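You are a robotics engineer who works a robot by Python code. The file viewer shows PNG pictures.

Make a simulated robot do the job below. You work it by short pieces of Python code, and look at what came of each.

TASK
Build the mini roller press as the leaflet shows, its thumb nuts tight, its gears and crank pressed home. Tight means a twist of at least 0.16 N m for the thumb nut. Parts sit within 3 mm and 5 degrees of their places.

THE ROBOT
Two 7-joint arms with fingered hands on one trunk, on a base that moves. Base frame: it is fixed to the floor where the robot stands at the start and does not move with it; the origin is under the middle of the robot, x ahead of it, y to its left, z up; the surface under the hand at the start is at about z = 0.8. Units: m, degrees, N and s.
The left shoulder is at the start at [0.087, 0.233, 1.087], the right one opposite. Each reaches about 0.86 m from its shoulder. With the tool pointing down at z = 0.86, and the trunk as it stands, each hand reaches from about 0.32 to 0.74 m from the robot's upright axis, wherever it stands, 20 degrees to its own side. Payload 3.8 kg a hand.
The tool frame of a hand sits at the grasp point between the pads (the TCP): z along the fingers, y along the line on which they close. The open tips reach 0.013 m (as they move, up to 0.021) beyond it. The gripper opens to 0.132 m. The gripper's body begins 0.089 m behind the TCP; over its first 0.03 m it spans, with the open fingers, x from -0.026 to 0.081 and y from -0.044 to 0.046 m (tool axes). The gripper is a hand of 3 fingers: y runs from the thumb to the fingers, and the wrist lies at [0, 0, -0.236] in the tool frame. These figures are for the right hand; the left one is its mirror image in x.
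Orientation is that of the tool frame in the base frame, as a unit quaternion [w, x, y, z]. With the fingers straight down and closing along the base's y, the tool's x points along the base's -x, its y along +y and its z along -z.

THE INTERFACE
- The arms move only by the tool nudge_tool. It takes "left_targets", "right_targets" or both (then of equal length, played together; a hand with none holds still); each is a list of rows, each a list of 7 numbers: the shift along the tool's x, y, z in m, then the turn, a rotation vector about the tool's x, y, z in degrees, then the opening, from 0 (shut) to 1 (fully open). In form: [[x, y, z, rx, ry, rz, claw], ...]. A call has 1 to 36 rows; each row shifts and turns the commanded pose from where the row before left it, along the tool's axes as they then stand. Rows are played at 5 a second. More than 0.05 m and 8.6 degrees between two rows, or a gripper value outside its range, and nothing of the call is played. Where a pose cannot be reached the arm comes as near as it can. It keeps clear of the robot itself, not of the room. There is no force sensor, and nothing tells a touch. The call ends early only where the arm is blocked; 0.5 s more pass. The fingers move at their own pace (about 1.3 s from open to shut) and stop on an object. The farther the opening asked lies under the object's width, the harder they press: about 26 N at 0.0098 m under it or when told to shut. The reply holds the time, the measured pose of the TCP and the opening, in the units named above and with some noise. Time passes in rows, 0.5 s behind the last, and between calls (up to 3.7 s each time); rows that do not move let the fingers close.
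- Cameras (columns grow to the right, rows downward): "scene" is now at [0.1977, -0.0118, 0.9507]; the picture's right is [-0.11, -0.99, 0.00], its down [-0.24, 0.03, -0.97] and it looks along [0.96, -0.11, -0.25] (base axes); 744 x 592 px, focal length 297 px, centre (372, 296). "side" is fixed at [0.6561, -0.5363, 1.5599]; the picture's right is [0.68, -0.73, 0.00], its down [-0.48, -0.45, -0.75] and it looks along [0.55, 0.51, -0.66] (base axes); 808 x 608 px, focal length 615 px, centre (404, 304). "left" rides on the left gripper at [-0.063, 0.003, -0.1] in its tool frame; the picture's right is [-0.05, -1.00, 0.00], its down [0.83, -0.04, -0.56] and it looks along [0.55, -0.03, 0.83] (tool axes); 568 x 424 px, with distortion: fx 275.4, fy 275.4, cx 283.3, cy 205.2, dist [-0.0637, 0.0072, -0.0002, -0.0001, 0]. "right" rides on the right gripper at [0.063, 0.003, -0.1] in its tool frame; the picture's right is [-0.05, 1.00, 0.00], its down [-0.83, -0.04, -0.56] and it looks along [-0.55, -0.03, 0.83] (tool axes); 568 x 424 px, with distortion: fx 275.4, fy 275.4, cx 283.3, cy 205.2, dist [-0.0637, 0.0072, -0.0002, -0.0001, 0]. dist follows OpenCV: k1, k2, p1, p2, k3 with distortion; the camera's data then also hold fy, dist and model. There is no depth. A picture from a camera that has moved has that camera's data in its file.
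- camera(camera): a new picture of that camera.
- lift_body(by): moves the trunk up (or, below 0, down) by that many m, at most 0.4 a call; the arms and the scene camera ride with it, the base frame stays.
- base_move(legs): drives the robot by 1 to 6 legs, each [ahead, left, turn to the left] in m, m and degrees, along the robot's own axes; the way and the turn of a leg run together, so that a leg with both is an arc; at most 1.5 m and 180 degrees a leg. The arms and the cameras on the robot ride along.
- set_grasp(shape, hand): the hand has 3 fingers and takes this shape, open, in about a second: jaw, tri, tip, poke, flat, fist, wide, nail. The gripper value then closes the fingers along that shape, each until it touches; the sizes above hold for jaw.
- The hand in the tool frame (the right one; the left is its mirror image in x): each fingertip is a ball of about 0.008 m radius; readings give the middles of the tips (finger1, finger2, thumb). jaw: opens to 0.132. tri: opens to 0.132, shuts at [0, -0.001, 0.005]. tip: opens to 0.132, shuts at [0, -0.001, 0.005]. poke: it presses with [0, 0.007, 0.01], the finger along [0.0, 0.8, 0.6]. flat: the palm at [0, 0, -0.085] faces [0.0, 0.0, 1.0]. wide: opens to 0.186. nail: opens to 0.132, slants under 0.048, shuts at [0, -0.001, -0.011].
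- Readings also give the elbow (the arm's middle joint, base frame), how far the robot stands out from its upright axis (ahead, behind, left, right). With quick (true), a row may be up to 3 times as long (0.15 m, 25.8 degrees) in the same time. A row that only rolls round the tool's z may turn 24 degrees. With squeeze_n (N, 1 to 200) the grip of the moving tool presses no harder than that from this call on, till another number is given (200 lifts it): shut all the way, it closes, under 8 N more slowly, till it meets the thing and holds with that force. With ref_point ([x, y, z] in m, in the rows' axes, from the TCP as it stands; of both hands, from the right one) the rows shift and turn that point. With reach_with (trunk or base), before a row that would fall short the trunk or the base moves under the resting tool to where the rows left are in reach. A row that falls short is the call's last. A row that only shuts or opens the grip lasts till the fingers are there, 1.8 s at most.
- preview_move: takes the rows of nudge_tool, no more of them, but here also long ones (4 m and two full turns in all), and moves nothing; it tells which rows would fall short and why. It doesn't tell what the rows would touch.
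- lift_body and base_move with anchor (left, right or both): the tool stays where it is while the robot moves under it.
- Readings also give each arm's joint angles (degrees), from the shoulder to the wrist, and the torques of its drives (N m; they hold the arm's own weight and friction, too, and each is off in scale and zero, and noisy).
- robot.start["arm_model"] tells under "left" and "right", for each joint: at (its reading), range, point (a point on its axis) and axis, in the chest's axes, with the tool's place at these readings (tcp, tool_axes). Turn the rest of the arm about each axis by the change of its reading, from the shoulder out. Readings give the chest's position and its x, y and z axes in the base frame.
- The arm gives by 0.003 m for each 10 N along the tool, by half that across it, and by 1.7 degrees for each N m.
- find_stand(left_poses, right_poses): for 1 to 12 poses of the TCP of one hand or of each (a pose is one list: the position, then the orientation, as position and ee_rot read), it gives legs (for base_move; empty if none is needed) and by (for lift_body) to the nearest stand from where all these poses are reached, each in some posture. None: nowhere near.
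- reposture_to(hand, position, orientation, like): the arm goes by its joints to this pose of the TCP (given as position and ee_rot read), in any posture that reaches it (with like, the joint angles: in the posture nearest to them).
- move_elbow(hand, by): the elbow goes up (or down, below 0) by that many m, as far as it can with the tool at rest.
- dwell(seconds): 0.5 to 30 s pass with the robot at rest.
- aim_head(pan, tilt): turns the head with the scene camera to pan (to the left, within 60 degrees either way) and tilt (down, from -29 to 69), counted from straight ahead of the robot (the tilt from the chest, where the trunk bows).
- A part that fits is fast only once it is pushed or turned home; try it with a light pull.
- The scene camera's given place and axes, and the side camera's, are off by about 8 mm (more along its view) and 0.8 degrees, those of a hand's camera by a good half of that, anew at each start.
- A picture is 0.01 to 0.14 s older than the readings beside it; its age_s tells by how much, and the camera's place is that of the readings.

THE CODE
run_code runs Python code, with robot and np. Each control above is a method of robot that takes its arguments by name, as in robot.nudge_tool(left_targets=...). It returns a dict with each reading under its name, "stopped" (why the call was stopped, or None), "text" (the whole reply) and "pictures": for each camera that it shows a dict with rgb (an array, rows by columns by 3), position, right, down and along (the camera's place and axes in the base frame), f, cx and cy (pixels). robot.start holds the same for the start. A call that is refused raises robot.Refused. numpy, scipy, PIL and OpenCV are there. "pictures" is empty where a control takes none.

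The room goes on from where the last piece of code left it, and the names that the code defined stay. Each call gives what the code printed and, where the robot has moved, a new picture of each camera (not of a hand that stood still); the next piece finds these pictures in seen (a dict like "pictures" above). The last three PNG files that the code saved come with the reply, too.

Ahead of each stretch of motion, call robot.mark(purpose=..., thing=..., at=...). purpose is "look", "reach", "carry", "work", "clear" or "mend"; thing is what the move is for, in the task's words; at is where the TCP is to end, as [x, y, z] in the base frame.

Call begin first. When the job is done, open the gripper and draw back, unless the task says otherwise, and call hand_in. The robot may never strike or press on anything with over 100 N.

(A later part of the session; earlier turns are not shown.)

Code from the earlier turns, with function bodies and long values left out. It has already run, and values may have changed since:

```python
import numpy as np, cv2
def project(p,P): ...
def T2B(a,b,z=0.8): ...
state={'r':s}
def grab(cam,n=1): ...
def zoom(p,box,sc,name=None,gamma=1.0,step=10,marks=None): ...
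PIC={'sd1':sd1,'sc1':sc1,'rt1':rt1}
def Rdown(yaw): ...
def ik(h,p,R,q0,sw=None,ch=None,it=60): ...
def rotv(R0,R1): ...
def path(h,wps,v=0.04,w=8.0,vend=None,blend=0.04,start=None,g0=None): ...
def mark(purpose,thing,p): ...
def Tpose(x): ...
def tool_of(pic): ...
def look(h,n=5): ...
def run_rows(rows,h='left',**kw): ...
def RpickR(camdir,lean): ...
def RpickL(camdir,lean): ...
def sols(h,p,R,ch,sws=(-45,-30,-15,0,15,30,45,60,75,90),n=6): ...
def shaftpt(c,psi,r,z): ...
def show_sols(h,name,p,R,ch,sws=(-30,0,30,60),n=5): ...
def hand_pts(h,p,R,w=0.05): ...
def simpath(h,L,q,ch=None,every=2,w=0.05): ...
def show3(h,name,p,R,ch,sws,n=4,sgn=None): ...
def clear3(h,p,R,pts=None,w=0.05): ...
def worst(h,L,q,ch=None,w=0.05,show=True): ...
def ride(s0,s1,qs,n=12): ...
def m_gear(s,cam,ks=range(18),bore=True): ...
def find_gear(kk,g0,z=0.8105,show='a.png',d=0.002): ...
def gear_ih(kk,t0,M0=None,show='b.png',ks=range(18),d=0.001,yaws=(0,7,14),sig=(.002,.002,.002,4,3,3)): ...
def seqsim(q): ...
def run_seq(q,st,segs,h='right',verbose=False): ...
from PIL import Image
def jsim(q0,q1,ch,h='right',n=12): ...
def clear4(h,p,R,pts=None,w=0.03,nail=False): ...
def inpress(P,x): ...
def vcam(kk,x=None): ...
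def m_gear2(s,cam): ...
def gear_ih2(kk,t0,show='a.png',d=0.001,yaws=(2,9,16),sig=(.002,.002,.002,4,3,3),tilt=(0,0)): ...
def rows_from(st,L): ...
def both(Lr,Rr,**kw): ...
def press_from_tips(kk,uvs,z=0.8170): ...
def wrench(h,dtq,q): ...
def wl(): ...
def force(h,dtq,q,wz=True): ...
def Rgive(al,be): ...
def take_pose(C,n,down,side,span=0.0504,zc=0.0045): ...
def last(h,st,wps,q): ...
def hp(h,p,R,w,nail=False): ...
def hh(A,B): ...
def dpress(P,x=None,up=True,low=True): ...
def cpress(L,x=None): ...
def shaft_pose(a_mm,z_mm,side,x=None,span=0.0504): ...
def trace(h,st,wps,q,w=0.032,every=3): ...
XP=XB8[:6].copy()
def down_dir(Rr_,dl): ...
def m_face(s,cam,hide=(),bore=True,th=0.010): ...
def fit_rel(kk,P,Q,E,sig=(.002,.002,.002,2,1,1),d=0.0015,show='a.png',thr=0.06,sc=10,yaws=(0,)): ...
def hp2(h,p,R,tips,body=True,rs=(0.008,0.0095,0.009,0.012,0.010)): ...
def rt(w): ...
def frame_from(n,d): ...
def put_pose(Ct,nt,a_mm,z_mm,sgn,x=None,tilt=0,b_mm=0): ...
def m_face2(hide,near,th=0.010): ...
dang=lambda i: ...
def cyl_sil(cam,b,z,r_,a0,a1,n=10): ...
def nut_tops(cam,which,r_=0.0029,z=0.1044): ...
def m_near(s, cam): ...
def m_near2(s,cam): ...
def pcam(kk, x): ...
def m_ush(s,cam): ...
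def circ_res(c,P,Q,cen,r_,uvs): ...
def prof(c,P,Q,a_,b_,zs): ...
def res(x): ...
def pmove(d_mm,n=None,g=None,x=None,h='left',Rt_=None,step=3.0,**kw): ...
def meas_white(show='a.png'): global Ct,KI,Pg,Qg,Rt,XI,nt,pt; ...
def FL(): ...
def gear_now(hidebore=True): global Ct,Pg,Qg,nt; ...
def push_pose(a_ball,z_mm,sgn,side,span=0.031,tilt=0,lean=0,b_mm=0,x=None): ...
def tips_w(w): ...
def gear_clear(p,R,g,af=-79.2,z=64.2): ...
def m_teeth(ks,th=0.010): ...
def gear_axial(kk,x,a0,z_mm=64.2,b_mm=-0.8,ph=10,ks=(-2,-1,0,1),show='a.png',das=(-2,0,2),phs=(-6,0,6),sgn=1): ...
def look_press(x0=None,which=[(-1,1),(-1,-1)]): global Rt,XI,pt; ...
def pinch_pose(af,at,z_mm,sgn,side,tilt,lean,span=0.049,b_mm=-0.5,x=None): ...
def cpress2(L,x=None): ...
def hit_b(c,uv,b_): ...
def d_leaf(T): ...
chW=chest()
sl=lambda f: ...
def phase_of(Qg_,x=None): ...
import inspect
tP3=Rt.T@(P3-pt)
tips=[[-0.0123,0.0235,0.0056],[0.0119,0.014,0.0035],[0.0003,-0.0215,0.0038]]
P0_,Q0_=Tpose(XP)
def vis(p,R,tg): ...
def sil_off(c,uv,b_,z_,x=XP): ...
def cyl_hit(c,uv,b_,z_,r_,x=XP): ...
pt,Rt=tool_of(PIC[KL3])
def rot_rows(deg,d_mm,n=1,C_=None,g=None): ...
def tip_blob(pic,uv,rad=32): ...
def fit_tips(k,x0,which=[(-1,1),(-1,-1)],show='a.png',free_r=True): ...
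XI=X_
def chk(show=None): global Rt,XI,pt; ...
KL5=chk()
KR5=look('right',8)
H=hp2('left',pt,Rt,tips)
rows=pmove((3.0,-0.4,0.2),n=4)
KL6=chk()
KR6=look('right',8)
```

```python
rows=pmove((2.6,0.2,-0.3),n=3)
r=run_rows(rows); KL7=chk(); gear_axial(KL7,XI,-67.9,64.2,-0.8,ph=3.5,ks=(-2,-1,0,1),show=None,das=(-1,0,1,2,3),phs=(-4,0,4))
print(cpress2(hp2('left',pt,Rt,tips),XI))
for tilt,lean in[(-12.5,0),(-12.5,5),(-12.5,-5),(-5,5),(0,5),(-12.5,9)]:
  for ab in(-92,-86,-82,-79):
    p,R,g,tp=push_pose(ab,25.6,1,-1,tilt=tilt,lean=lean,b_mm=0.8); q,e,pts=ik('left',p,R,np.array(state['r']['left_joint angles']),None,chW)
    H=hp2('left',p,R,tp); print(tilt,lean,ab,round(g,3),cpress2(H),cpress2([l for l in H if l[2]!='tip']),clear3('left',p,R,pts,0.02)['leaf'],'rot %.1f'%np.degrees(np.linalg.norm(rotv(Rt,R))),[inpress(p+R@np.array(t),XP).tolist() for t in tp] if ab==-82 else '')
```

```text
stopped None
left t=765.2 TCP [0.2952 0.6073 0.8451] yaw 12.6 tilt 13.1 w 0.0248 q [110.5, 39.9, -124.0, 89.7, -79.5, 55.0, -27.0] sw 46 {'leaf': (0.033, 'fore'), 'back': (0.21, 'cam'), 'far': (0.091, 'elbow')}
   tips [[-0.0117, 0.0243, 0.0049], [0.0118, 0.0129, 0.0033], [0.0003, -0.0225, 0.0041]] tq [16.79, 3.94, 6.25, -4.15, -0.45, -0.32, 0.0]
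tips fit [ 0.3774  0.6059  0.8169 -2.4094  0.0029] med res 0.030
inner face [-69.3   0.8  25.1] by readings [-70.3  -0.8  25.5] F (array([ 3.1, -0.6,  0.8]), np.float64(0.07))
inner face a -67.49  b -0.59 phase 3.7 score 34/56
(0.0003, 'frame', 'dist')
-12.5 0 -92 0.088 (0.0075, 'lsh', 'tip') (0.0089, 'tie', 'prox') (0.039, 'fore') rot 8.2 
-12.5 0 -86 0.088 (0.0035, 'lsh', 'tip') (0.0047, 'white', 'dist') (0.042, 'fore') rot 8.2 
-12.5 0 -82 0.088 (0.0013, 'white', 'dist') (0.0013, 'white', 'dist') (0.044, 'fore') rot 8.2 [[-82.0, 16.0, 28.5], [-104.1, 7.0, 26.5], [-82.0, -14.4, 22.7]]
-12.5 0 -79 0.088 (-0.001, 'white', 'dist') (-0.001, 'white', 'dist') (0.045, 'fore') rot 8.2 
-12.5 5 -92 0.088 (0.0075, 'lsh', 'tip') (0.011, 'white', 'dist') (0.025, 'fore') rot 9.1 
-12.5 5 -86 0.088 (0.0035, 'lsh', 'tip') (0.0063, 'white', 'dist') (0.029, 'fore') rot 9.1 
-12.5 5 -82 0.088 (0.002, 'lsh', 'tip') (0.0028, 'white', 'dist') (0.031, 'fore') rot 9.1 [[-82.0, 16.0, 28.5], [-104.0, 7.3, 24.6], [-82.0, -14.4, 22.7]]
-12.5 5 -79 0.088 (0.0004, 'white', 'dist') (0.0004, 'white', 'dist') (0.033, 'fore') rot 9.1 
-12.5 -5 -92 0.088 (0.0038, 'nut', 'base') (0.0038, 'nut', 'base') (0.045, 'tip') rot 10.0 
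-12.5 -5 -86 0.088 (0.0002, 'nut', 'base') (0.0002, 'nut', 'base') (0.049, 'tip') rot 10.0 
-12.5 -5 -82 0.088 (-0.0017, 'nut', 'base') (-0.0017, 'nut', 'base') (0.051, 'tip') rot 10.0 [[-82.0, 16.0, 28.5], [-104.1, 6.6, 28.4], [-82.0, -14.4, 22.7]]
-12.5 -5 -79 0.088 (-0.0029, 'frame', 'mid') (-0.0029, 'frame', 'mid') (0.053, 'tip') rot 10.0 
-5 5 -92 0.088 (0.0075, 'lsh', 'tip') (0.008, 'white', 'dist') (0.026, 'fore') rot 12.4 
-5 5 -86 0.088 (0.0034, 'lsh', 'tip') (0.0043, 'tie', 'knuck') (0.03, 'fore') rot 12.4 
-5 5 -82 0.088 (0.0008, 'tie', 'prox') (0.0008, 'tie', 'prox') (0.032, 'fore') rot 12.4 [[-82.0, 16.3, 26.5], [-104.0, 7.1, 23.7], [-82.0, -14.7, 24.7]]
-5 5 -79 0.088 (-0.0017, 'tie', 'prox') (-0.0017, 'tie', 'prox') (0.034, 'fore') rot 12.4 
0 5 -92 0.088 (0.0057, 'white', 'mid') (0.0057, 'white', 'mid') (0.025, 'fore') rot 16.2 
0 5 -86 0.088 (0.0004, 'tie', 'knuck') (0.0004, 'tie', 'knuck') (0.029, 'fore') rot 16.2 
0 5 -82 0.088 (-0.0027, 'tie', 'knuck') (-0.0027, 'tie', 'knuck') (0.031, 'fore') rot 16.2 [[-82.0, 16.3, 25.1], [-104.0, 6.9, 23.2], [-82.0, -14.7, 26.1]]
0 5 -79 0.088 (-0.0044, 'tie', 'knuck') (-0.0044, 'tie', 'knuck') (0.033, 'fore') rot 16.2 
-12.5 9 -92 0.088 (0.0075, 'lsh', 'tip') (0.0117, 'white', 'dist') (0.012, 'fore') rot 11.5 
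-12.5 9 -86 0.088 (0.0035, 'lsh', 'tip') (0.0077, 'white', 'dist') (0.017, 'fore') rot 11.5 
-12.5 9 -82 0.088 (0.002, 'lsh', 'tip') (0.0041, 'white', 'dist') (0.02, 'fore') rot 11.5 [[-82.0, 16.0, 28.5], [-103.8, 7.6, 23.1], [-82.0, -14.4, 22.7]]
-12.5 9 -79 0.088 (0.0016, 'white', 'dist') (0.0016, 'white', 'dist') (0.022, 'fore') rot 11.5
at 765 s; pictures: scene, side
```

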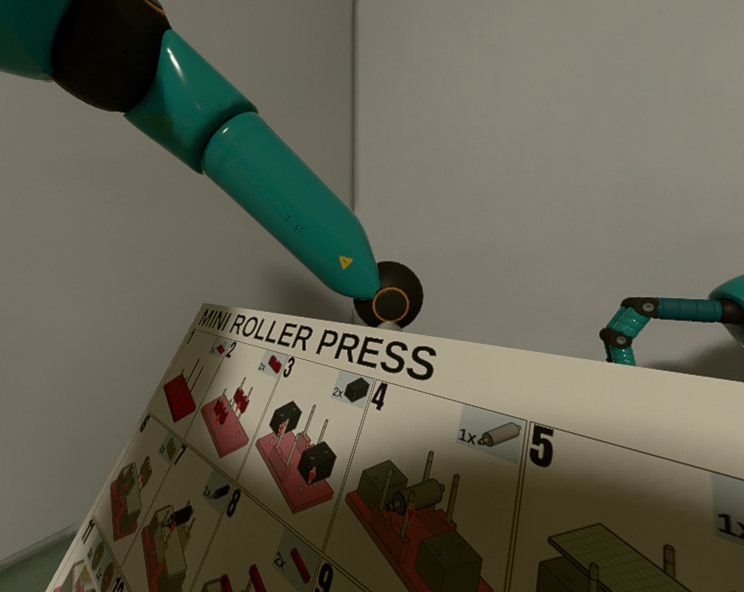

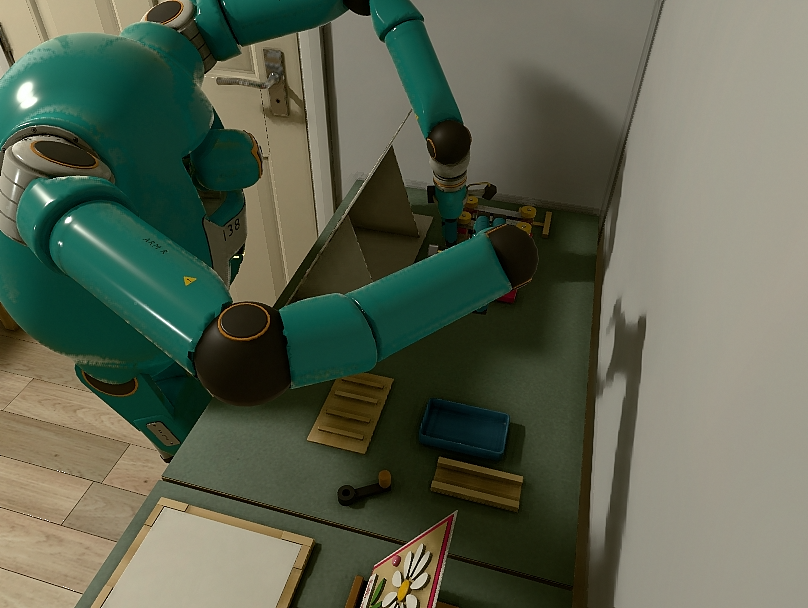

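```python
BL,ZL=0.8,25.5
pP,RP,gP,tpP=push_pose(-91.5,ZL,1,-1,tilt=-12.5,lean=6,b_mm=BL,x=XP)
a_=Q0_[:,0]/1000
L=[(pt,Rt,0.235),(pt-0.3*a_,Rt,0.235),(pt-3*a_,Rt,0.26),(pt-9*a_,Rt,0.26),(pt-16*a_,Rt,0.26)]
L+=path('left',[(pP,RP,gP)],v=0.006,w=3.5,start=(pt-17*a_,Rt),g0=0.25)
q=np.array(state['r']['left_joint angles'])
for pp,RR,g in L:
    q,e,pts=ik('left',pp,RR,q,None,chW); tp=tips_w(g*0.132); H=hp2('left',pp,RR,tp)
    print(round(g,3),cpress2(H),clear3('left',pp,RR,pts,0.02)['leaf'],[inpress(pp+RR@np.array(t),XP).tolist() for t in (tp[0],tp[2])])
```

```text
0.235 (0.0007, 'frame', 'dist') (0.044, 'fore') [[-76.5, 21.9, 31.0], [-75.9, -26.6, 20.9]]
0.235 (0.001, 'frame', 'dist') (0.044, 'fore') [[-76.8, 21.9, 31.0], [-76.2, -26.6, 20.9]]
0.26 (0.0035, 'white', 'dist') (0.042, 'fore') [[-79.9, 23.4, 31.4], [-78.5, -28.1, 20.5]]
0.26 (0.007, 'white', 'dist') (0.04, 'fore') [[-85.9, 23.4, 31.4], [-84.5, -28.1, 20.5]]
0.26 (0.0125, 'white', 'dist') (0.035, 'fore') [[-92.9, 23.4, 31.4], [-91.5, -28.1, 20.5]]
0.223 (0.0128, 'white', 'dist') (0.032, 'fore') [[-93.6, 21.7, 30.7], [-92.2, -25.3, 21.1]]
0.18 (0.0121, 'lsh', 'tip') (0.029, 'fore') [[-93.1, 19.8, 29.9], [-91.8, -21.8, 21.6]]
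0.138 (0.01, 'lsh', 'tip') (0.026, 'fore') [[-92.5, 18.1, 29.2], [-91.5, -18.4, 22.1]]
0.107 (0.0081, 'lsh', 'tip') (0.024, 'fore') [[-91.9, 16.8, 28.7], [-91.5, -16.0, 22.5]]
0.088 (0.0071, 'lsh', 'tip') (0.023, 'fore') [[-91.5, 16.0, 28.4], [-91.5, -14.4, 22.6]]
at 765 s; pictures: none, as the robot has not moved
```

```python
r=run_rows(rows_from((pt,Rt),L))
tq0=np.array(state['r']['left_joint torques'])
def chk2(show=None):
    global pt,Rt,XI
    k=look('left',8); pt,Rt=tool_of(PIC[k])
    try: XI=fit_tips(k,XP,show=show)
    except Exception as e: print('no tips',e); XI=np.array(XP)
    tp=state['r']['left_fingertips']; print('tips',[inpress(pt+Rt@np.array(t),XI).tolist() for t in tp],'F',FL()); return k
KL8=chk2('b.png'); KR8=look('right',8); zoom(PIC[KR8],(270,10,400,90),9,'a.png',gamma=0.6);
```

```text
stopped None
left t=768.1 TCP [0.2807 0.6094 0.8455] yaw 20.7 tilt 13.9 w 0.0121 q [112.7, 43.0, -126.9, 98.7, -88.3, 49.2, -9.6] sw 48 {'leaf': (0.012, 'fore'), 'back': (0.236, 'cam'), 'far': (0.08, 'elbow')}
   tips [[-0.0119, 0.0129, 0.004], [0.0123, 0.0118, 0.0044], [-0.001, -0.0125, 0.003]] tq [14.84, 3.55, 4.26, -2.35, -0.21, 0.03, -0.01]
tips fit [ 0.3775  0.607   0.8176 -2.3762  0.003 ] med res 0.013
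tips [[-89.7, 15.6, 29.1], [-111.4, 6.0, 24.2], [-90.0, -11.6, 24.0]] F (array([0., 0., 0.]), np.float64(0.0))
at 768 s; pictures: scene, left, side, b.png, a.png
```

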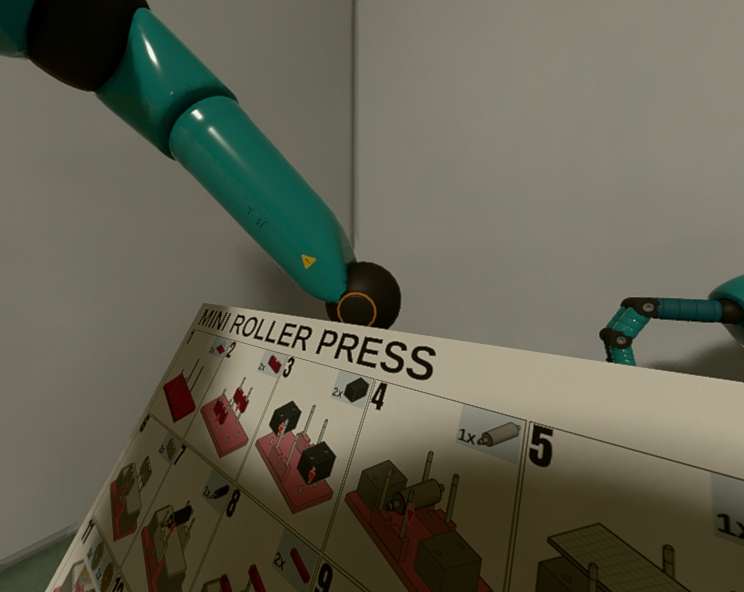

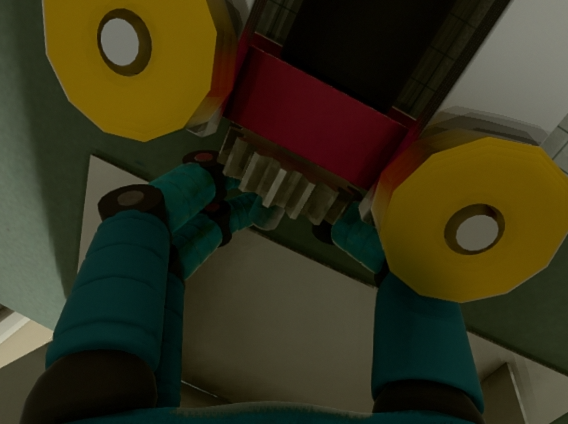

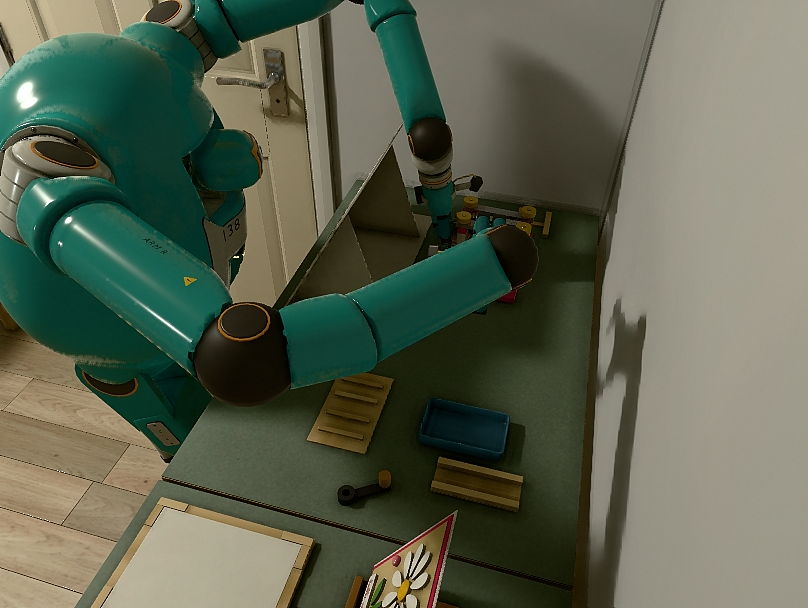

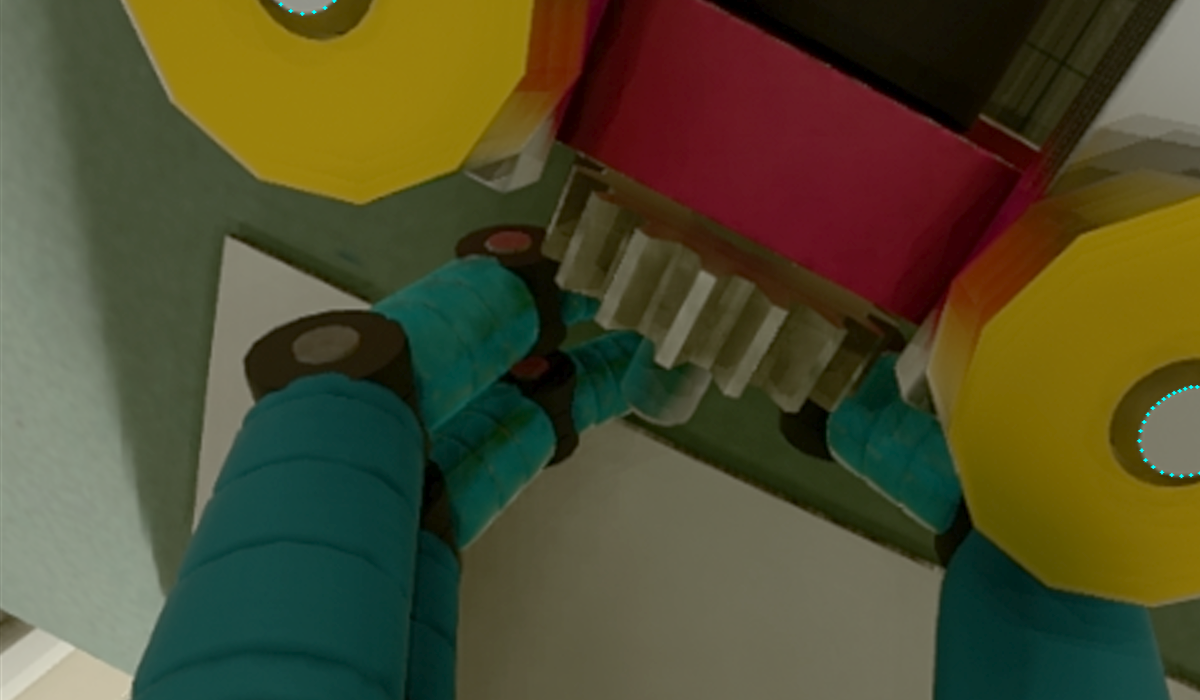

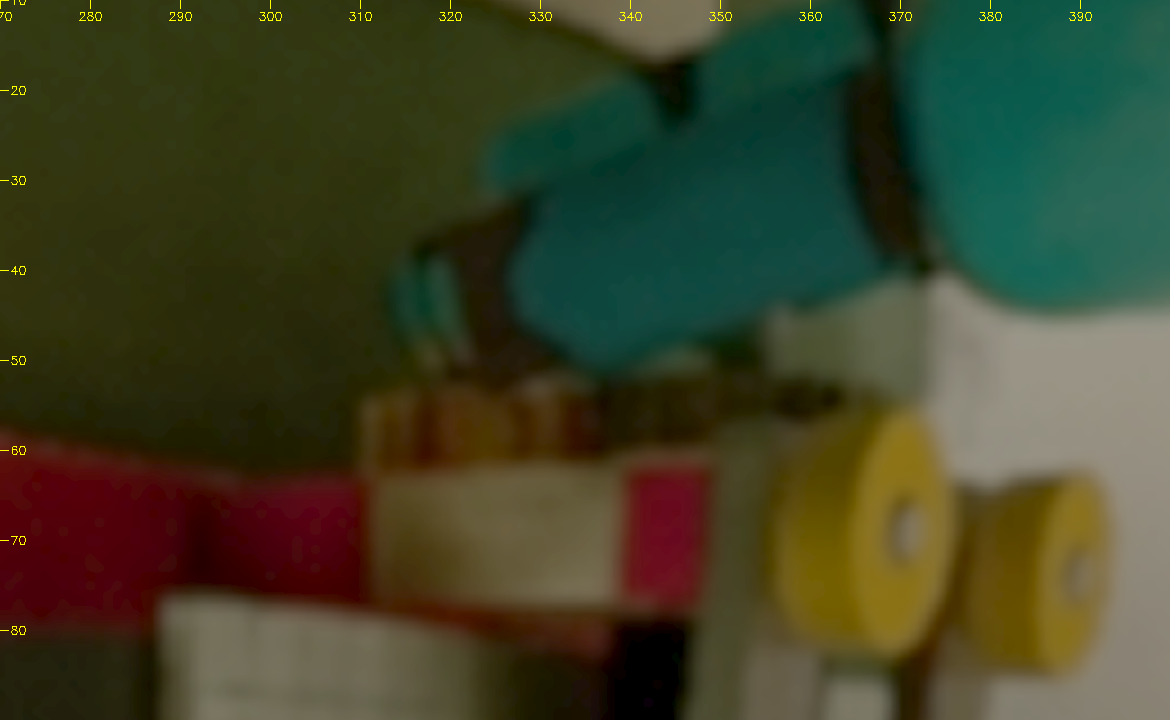

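```python
mark('work','brass gear',pt+Q0_[:,0]*0.009)
r=run_rows(pmove((11,-0.8,-0.5),n=7)); KL9=chk2(); gear_axial(KL9,XI,-67.9,64.2,-0.8,ph=3.5,ks=(-2,-1,0,1),show=None,das=(-1,0,1,2,3),phs=(-4,0,4))
KR9=look('right',8); zoom(PIC[KR9],(270,10,400,90),9,'a.png',gamma=0.6);
```

```text
stopped None
left t=770.0 TCP [0.2882 0.6074 0.8449] yaw 20.6 tilt 13.9 w 0.0118 q [112.0, 42.2, -126.1, 96.3, -86.8, 49.8, -11.7] sw 47 {'leaf': (0.02, 'fore'), 'back': (0.228, 'cam'), 'far': (0.083, 'elbow')}
   tips [[-0.0115, 0.0141, 0.0049], [0.0113, 0.0139, 0.0052], [-0.001, -0.0125, 0.003]] tq [16.43, 3.69, 6.18, -5.83, -1.28, -1.0, 0.05]
tips fit [ 0.3786  0.6081  0.8167 -2.177   0.0029] med res 0.063
tips [[-83.0, 15.9, 28.0], [-103.8, 7.7, 23.7], [-82.7, -12.5, 23.7]] F (array([ 8.5, -0.2, -2.1]), np.float64(0.13))
inner face a -67.71  b -0.47 phase 3.6 score 39/56
at 773 s; pictures: scene, left, side, a.png
```

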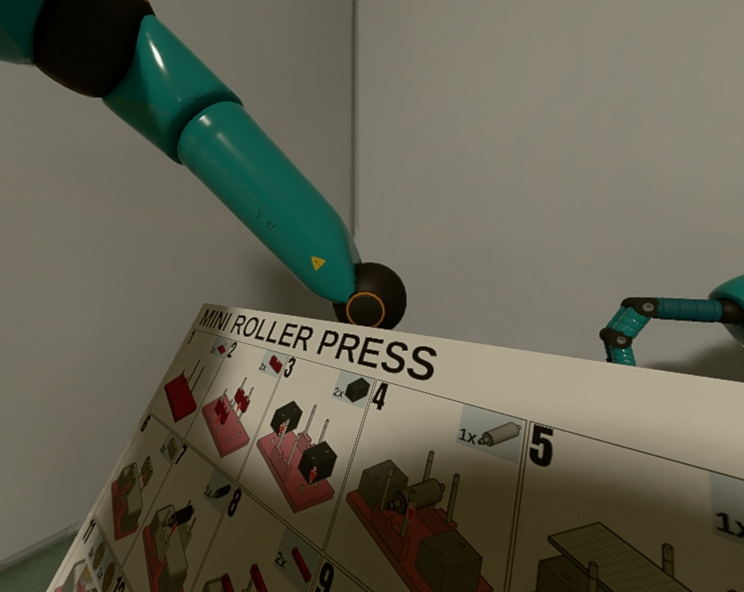

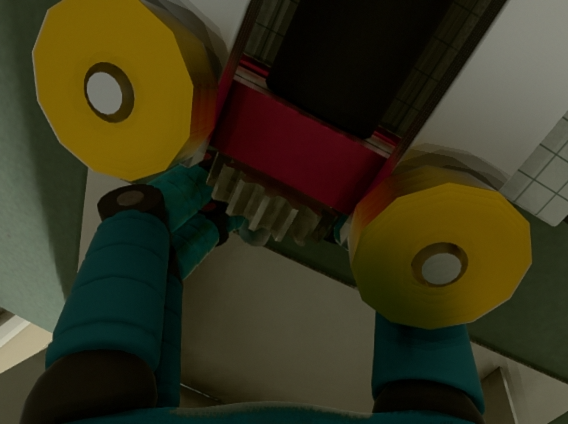

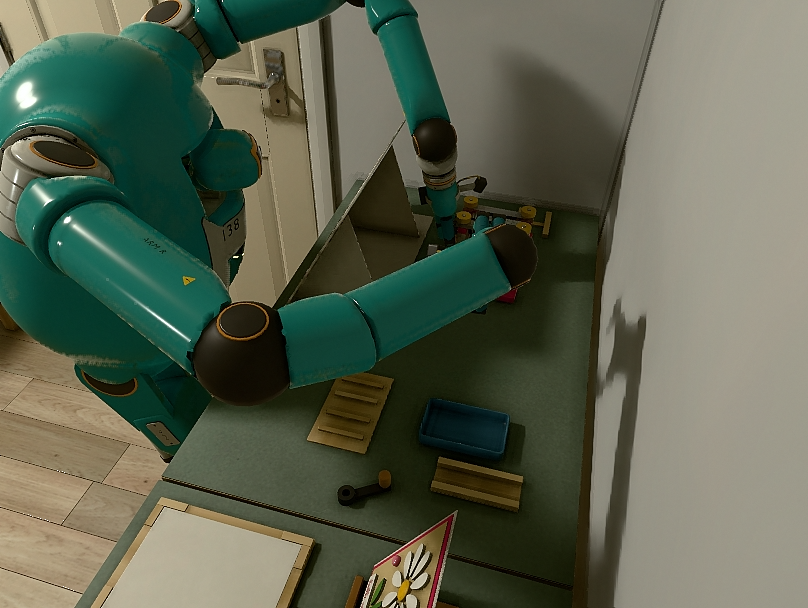

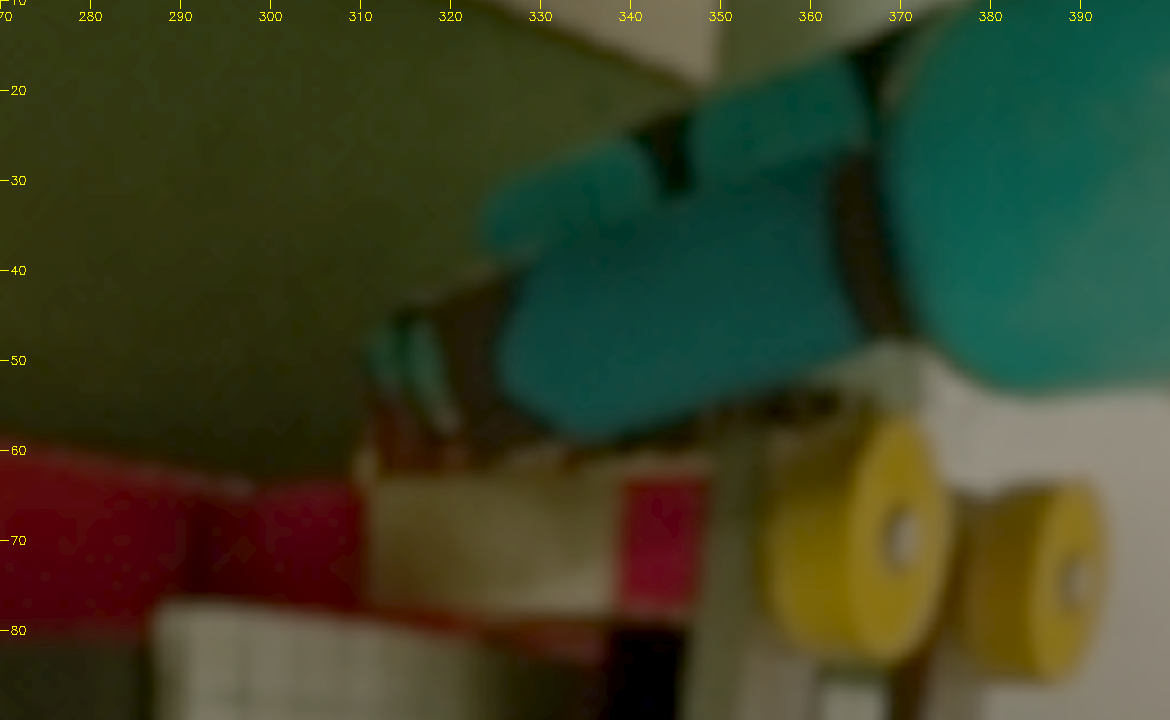

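```python
r=run_rows(pmove((6.5,0,0),n=5)); KL10=chk2(); print(XI)
KR10=look('right',8); zoom(PIC[KR10],(270,10,400,90),9,'a.png',gamma=0.6);
```

```text
stopped None
left t=778.6 TCP [0.2902 0.6078 0.845 ] yaw 20.3 tilt 13.6 w 0.0122 q [111.5, 41.8, -125.8, 95.2, -85.9, 50.3, -13.1] sw 47 {'leaf': (0.021, 'fore'), 'back': (0.225, 'cam'), 'far': (0.084, 'elbow')}
   tips [[-0.0115, 0.0141, 0.0049], [0.0113, 0.0139, 0.0052], [0.0003, -0.014, 0.0041]] tq [20.66, 5.38, 8.18, -10.48, -2.84, -2.08, 0.17]
tips fit [ 0.3788  0.6066  0.8161 -2.2919  0.0029] med res 0.043
tips [[-82.3, 15.4, 26.6], [-103.2, 7.3, 22.6], [-82.6, -14.5, 20.8]] F (array([19. ,  1. , -0.4]), np.float64(0.33))
[ 0.37882599  0.60659167  0.81605123 -2.29186184  0.          0.        ]
at 779 s; pictures: scene, side, a.png
```

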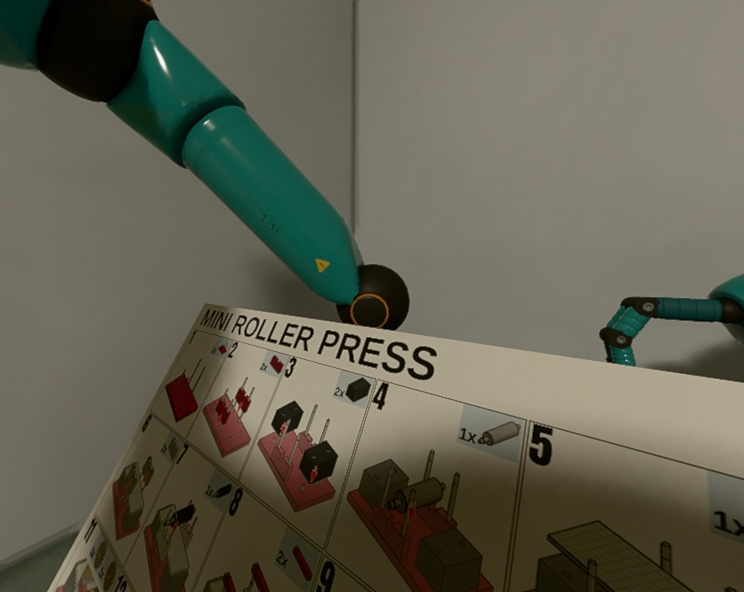

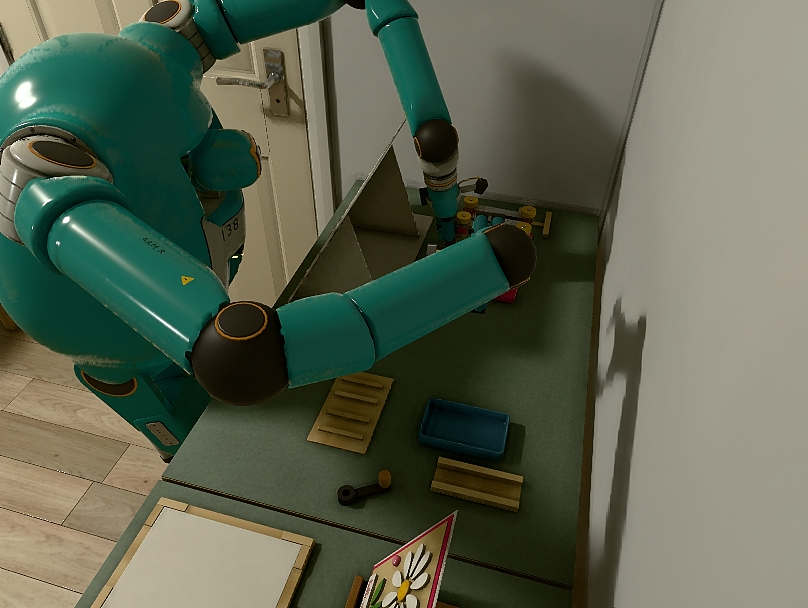

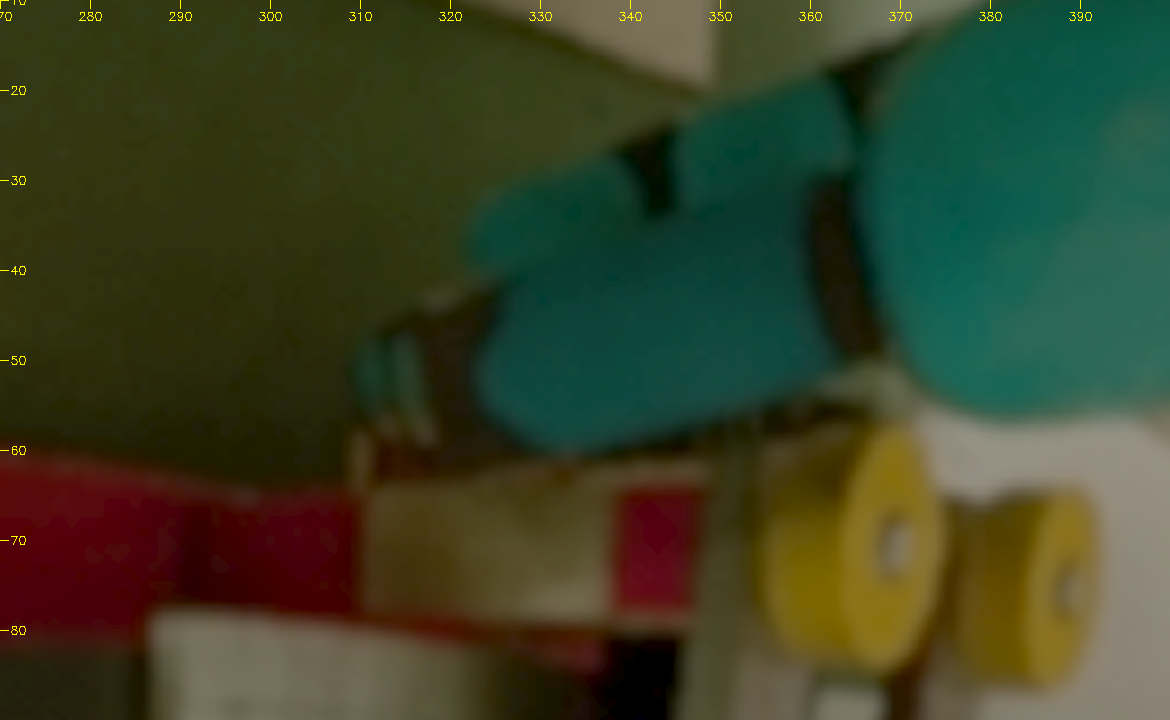

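```python
q0=np.array(state['r']['left_joint angles'])
for tilt in(-12.5,-8):
 for lean in(4,7):
  for af,at in[(-73,-73),(-72.5,-74),(-73.5,-74)]:
    p,R,g,tp=pinch_pose(af,at,ZL,1,-1,tilt,lean,span=0.051,b_mm=BL); q,e,pts=ik('left',p,R,q0,None,chW)
    tpo=tips_w(g*0.132+0.007)
    print(tilt,lean,af,at,round(g,3),cpress2(hp2('left',p,R,tp)),cpress2(hp2('left',p,R,tpo)),clear3('left',p,R,pts,0.02)['leaf'],[inpress(p+R@np.array(t),XP).tolist() for t in (tp[0],tp[2])])
```

```text
-12.5 4 -73 -73 0.247 (-0.0013, 'frame', 'dist') (-0.0016, 'frame', 'dist') (0.039, 'fore') [[-73.0, 25.8, 30.5], [-73.0, -24.2, 20.5]]
-12.5 4 -72.5 -74 0.247 (-0.0, 'frame', 'dist') (-0.0003, 'frame', 'dist') (0.039, 'fore') [[-72.5, 25.8, 30.6], [-74.0, -24.2, 20.4]]
-12.5 4 -73.5 -74 0.247 (-0.0002, 'frame', 'dist') (-0.0005, 'frame', 'dist') (0.039, 'fore') [[-73.5, 25.8, 30.5], [-74.0, -24.2, 20.5]]
-12.5 7 -73 -73 0.247 (-0.0004, 'frame', 'dist') (-0.0007, 'frame', 'dist') (0.03, 'fore') [[-73.0, 25.8, 30.5], [-73.0, -24.2, 20.5]]
-12.5 7 -72.5 -74 0.247 (0.0009, 'frame', 'dist') (0.0006, 'frame', 'dist') (0.03, 'fore') [[-72.5, 25.8, 30.6], [-74.0, -24.2, 20.4]]
-12.5 7 -73.5 -74 0.247 (0.0007, 'frame', 'dist') (0.0004, 'frame', 'dist') (0.03, 'fore') [[-73.5, 25.8, 30.6], [-74.0, -24.2, 20.4]]
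-8 4 -73 -73 0.247 (-0.0013, 'frame', 'dist') (-0.0019, 'frame', 'dist') (0.039, 'fore') [[-73.0, 26.1, 28.6], [-73.0, -24.5, 22.4]]
-8 4 -72.5 -74 0.247 (-0.0, 'frame', 'dist') (-0.0005, 'frame', 'dist') (0.039, 'fore') [[-72.5, 26.1, 28.6], [-74.0, -24.5, 22.4]]
-8 4 -73.5 -74 0.247 (-0.0002, 'frame', 'dist') (-0.0008, 'frame', 'dist') (0.039, 'fore') [[-73.5, 26.1, 28.6], [-74.0, -24.5, 22.4]]
-8 7 -73 -73 0.247 (-0.0004, 'frame', 'dist') (-0.001, 'frame', 'dist') (0.031, 'fore') [[-73.0, 26.1, 28.6], [-73.0, -24.5, 22.4]]
-8 7 -72.5 -74 0.247 (0.0009, 'frame', 'dist') (0.0004, 'frame', 'dist') (0.031, 'fore') [[-72.5, 26.1, 28.6], [-74.0, -24.5, 22.4]]
-8 7 -73.5 -74 0.247 (0.0007, 'frame', 'dist') (0.0001, 'frame', 'dist') (0.031, 'fore') [[-73.5, 26.1, 28.6], [-74.0, -24.5, 22.4]]
at 779 s; pictures: none, as the robot has not moved
```

```python
p8,R8=tool_of(PIC[KL8]); X8=fit_tips(KL8,XP,show=None)
# commanded pose now, expressed in the frame in which the press stands at XP
A8=Tpose(XP)[1]@Tpose(X8)[1].T; p8c=Tpose(XP)[0]+A8@(p8-Tpose(X8)[0]); R8c=A8@R8
pc=p8c+Q0_@np.array([17.5,-0.8,-0.5])/1000
pN,RN,gN,tpN=pinch_pose(-72.5,-73.6,ZL,1,-1,-12.5,7,span=0.051,b_mm=BL)
gO=gN+0.06
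L=[(pc-a_*d,R8c,0.088) for d in(4,8,12,14)]
L+=path('left',[(pN-13*a_,RN,gO)],v=0.005,w=3,start=(pc-14*a_,R8c),g0=0.088)
L+=[(pN-d*a_,RN,gO) for d in(11,7,3.5,1,0)]
for pp,RR,g in L:
    tp=tips_w(g*0.132); print(round(g,3),cpress2(hp2('left',pp,RR,tp)),[inpress(pp+RR@np.array(t),XP).tolist() for t in (tp[0],tp[2])])
r=run_rows(rows_from((pc,R8c),L)); KL11=chk2()
```

```text
tips fit [ 0.3775  0.607   0.8176 -2.3762  0.003 ] med res 0.013
0.088 (-0.001, 'white', 'dist') [[-76.3, 15.8, 27.8], [-76.4, -14.7, 22.0]]
0.088 (0.0019, 'white', 'dist') [[-80.3, 15.8, 27.8], [-80.4, -14.7, 22.0]]
0.088 (0.0031, 'lsh', 'tip') [[-84.3, 15.8, 27.8], [-84.4, -14.7, 22.0]]
0.088 (0.004, 'lsh', 'tip') [[-86.3, 15.8, 27.8], [-86.4, -14.7, 22.0]]
0.115 (0.0053, 'lsh', 'tip') [[-86.6, 17.5, 28.2], [-86.0, -16.3, 21.7]]
0.159 (0.0075, 'lsh', 'tip') [[-86.9, 20.3, 28.9], [-85.6, -18.9, 21.3]]
0.213 (0.0101, 'white', 'dist') [[-86.9, 23.6, 29.7], [-85.4, -22.2, 20.8]]
0.256 (0.0114, 'white', 'dist') [[-86.8, 26.3, 30.4], [-85.4, -24.8, 20.3]]
0.287 (0.0123, 'frame', 'dist') [[-86.5, 28.3, 31.0], [-85.6, -26.8, 19.9]]
0.307 (0.0128, 'frame', 'dist') [[-86.4, 29.6, 31.3], [-85.7, -28.0, 19.7]]
0.307 (0.0109, 'frame', 'dist') [[-84.4, 29.6, 31.3], [-83.7, -28.0, 19.7]]
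0.307 (0.0069, 'frame', 'dist') [[-80.4, 29.6, 31.3], [-79.7, -28.0, 19.7]]
0.307 (0.0035, 'frame', 'dist') [[-76.9, 29.6, 31.3], [-76.2, -28.0, 19.7]]
0.307 (0.0011, 'frame', 'dist') [[-74.4, 29.6, 31.3], [-73.7, -28.0, 19.7]]
0.307 (0.0002, 'frame', 'dist') [[-73.4, 29.6, 31.3], [-72.7, -28.0, 19.7]]
stopped None
left t=781.8 TCP [0.2962 0.609  0.8455] yaw 10.3 tilt 14.1 w 0.0397 q [112.0, 42.0, -126.2, 95.3, -87.0, 49.3, -22.3] sw 48 {'leaf': (0.024, 'fore'), 'back': (0.218, 'cam'), 'far': (0.084, 'elbow')}
   tips [[-0.0119, 0.0285, 0.0053], [0.0123, 0.0278, 0.0049], [0.0002, -0.0287, 0.0048]] tq [14.53, 3.32, 4.77, -2.93, -0.15, 0.05, -0.01]
tips fit [ 0.3779  0.6079  0.8163 -2.4319  0.0029] med res 0.023
tips [[-73.7, 30.3, 31.7], [-97.0, 25.0, 28.1], [-73.1, -26.9, 19.6]] F (array([ 0.4, -0.2, -0.4]), np.float64(0.06))
at 782 s; pictures: scene, left, side
```

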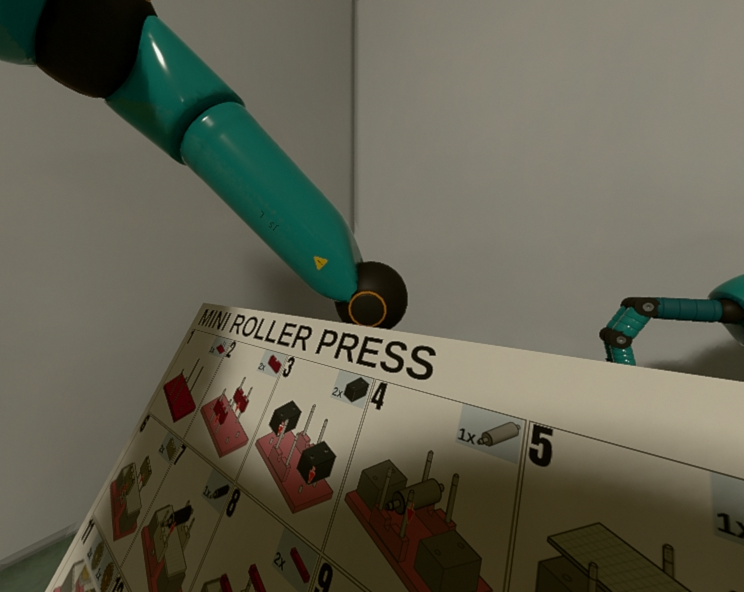

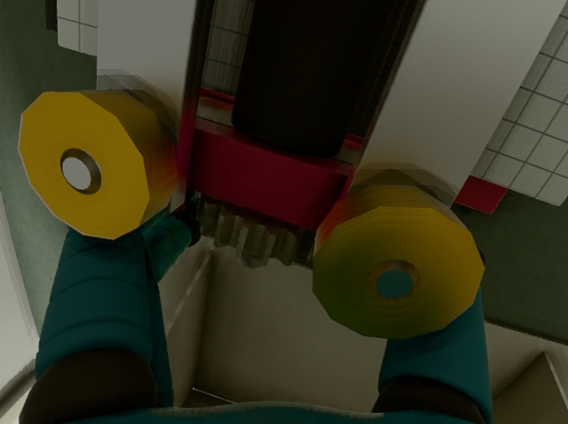

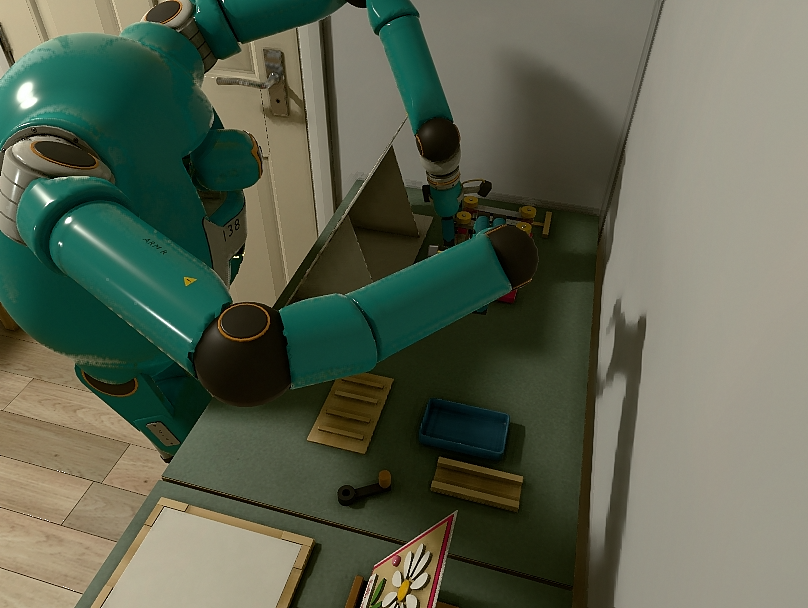

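```python
mark('work','brass gear',pt-a_*5)
rows=pmove((0.3,-0.8,0),n=1,g=0.28)+[[0,0,0,0,0,0,0.19]]
r=run_rows(rows,squeeze_n=8); KL12=chk2(); tq0=np.array(state['r']['left_joint torques'])
KR12=look('right',8)
r=run_rows(pmove((-6.5,0,0),n=5)); KL13=chk2(); KR13=look('right',8)
o=np.vstack([zoom(PIC[k],(270,30,400,80),9,None,gamma=0.6) for k in(KR12,KR13)]); Image.fromarray(o).save('a.png')
```

```text
stopped None
left t=783.1 TCP [0.2978 0.6075 0.8471] yaw 10.4 tilt 14.2 w 0.0318 q [112.0, 41.9, -126.1, 95.2, -87.0, 49.3, -22.2] sw 48 {'leaf': (0.024, 'fore'), 'back': (0.217, 'cam'), 'far': (0.085, 'elbow')}
   tips [[-0.0123, 0.0232, 0.0041], [0.0116, 0.0197, 0.0039], [0.0003, -0.0231, 0.0029]] tq [14.81, 4.2, 3.96, -3.04, -0.33, 0.37, -0.01]
tips fit [ 0.3766  0.6068  0.8171 -2.3682  0.0029] med res 0.026
tips [[-71.7, 23.9, 31.8], [-94.1, 16.0, 27.6], [-74.0, -23.1, 22.3]] F (array([0.1, 1.5, 0.4]), np.float64(0.04))
stopped None
left t=784.6 TCP [0.2912 0.6096 0.8473] yaw 10.4 tilt 14.3 w 0.0225 q [112.5, 42.5, -126.6, 96.9, -88.0, 49.1, -20.9] sw 48 {'leaf': (0.02, 'fore'), 'back': (0.223, 'cam'), 'far': (0.083, 'elbow')}
   tips [[-0.0121, 0.0214, 0.0051], [0.011, 0.0169, 0.0041], [0.001, -0.0171, 0.003]] tq [14.94, 3.34, 5.63, -1.84, 0.07, -0.36, -0.04]
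tips fit [ 0.3776  0.6081  0.8167 -2.1952  0.0028] med res 0.055
tips [[-78.4, 23.5, 31.2], [-100.0, 14.7, 27.7], [-83.2, -16.3, 24.0]] F (array([-0.6, -3.7,  0.3]), np.float64(-0.0))
at 787 s; pictures: scene, left, side, a.png
```

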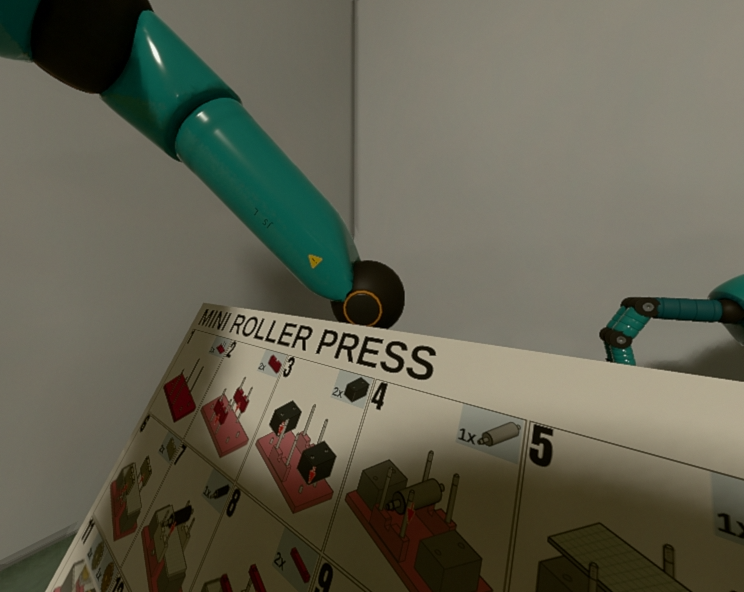

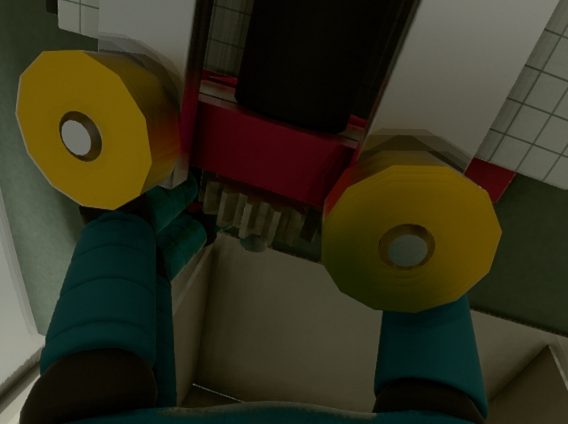

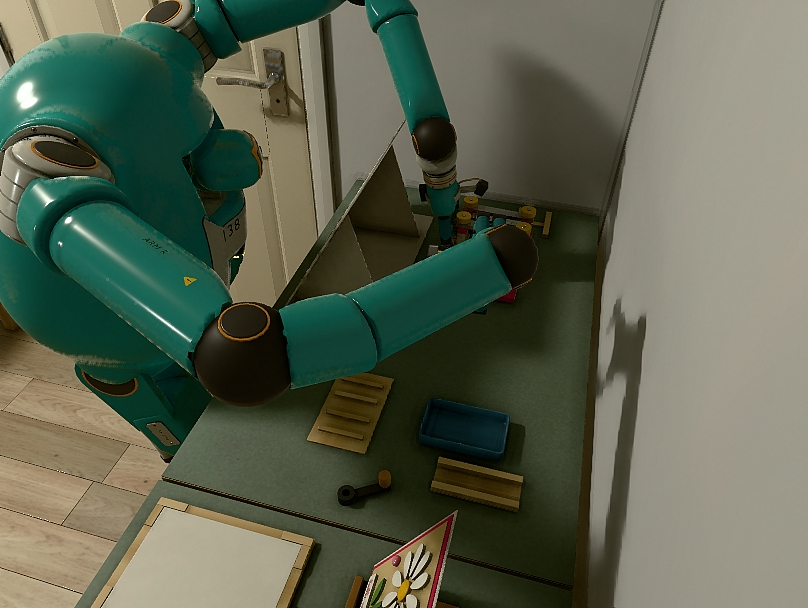

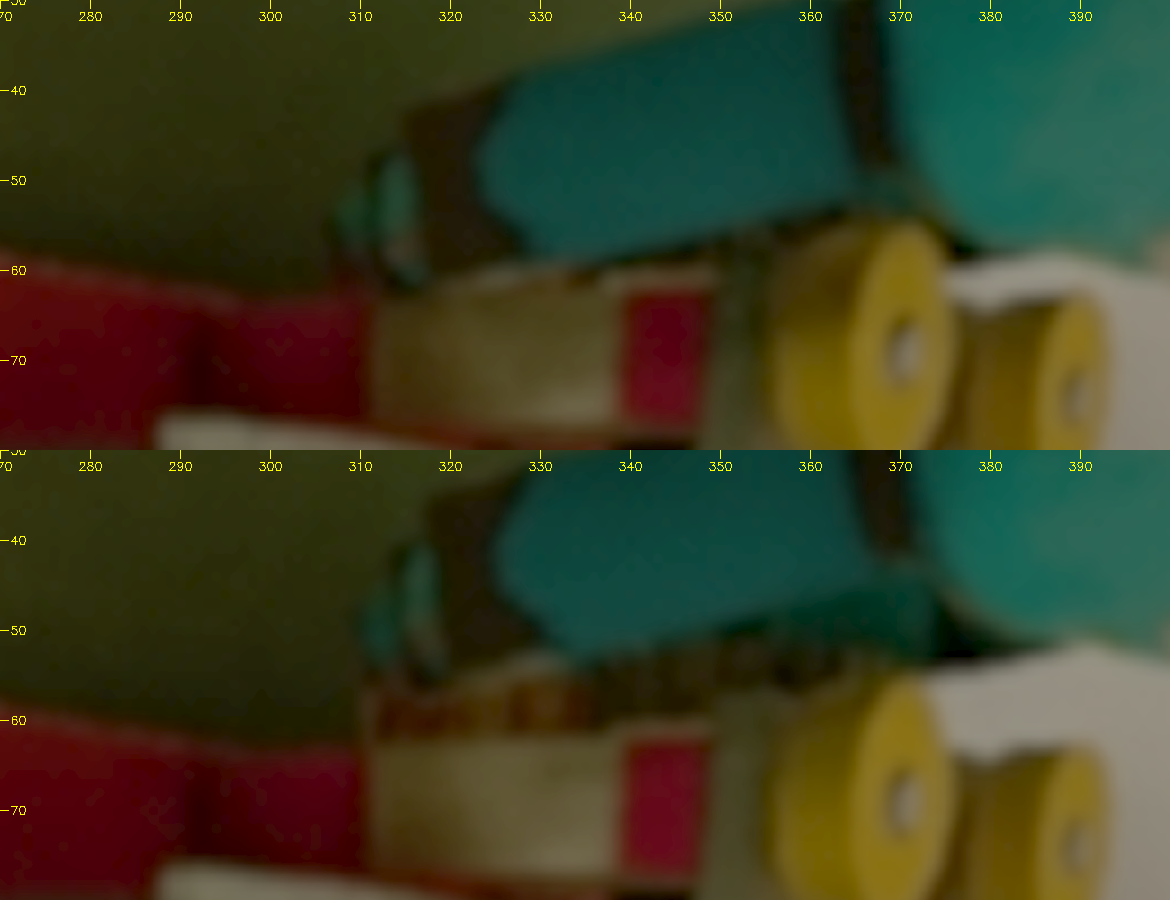

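```python
Cc=T2B(0.29,0.05,0.81); out=[]
for k,p_ in PIC.items():
    try:
        d=np.linalg.norm(np.asarray(p_['position'])-Cc); uv=project(p_,Cc[None])[0]; h_,w_=p_['rgb'].shape[:2]
        if d<0.33 and 0<uv[0]<w_ and 0<uv[1]<h_ and (Cc-p_['position'])@p_['along']>0: out.append((k,round(d,2),uv.round(0).tolist()))
    except Exception as e: pass
print(out[-25:])
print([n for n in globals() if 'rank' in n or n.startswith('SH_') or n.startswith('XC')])
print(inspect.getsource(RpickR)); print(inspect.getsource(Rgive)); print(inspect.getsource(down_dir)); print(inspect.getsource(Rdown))
```

```text
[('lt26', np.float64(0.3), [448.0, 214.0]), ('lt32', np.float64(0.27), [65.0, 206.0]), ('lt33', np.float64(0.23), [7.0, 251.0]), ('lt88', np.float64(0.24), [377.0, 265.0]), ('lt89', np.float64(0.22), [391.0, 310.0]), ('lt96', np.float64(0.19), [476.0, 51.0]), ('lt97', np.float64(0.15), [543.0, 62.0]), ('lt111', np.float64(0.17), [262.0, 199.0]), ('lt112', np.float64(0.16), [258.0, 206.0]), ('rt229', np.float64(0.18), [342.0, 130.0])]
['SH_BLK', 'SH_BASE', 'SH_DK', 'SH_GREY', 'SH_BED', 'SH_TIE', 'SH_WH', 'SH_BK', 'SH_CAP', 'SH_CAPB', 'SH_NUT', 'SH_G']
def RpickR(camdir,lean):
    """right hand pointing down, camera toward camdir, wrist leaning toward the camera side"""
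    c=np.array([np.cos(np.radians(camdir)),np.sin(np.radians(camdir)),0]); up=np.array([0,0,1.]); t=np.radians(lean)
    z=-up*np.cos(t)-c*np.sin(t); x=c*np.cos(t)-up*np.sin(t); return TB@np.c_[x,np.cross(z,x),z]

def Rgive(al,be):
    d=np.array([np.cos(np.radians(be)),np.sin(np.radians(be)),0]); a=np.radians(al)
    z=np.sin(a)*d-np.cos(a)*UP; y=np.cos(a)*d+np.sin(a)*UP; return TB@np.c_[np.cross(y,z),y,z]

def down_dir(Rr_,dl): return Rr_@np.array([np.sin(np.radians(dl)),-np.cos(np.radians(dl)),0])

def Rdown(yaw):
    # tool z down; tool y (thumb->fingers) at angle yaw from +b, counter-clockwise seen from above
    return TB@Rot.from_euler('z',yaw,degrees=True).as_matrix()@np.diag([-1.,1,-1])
at 787 s; pictures: none, as the robot has not moved
```

```python
S0=grab('side',12); PIC['sdC']=S0
zoom(S0,(325,455,405,520),14,'a.png',gamma=0.55)
t=[]
for k in('lt111','lt112','rt229','lt97','lt89','lt88'):
    uv=project(PIC[k],Cc[None])[0]; t.append(zoom(PIC[k],(uv[0]-95,uv[1]-70,uv[0]+95,uv[1]+70),3,None,gamma=0.55,step=20)[:410,:560])
Image.fromarray(np.vstack([np.hstack(t[:3]),np.hstack(t[3:])])).save('b.png')
```

```text
at 792 s; pictures: a.png, b.png
```

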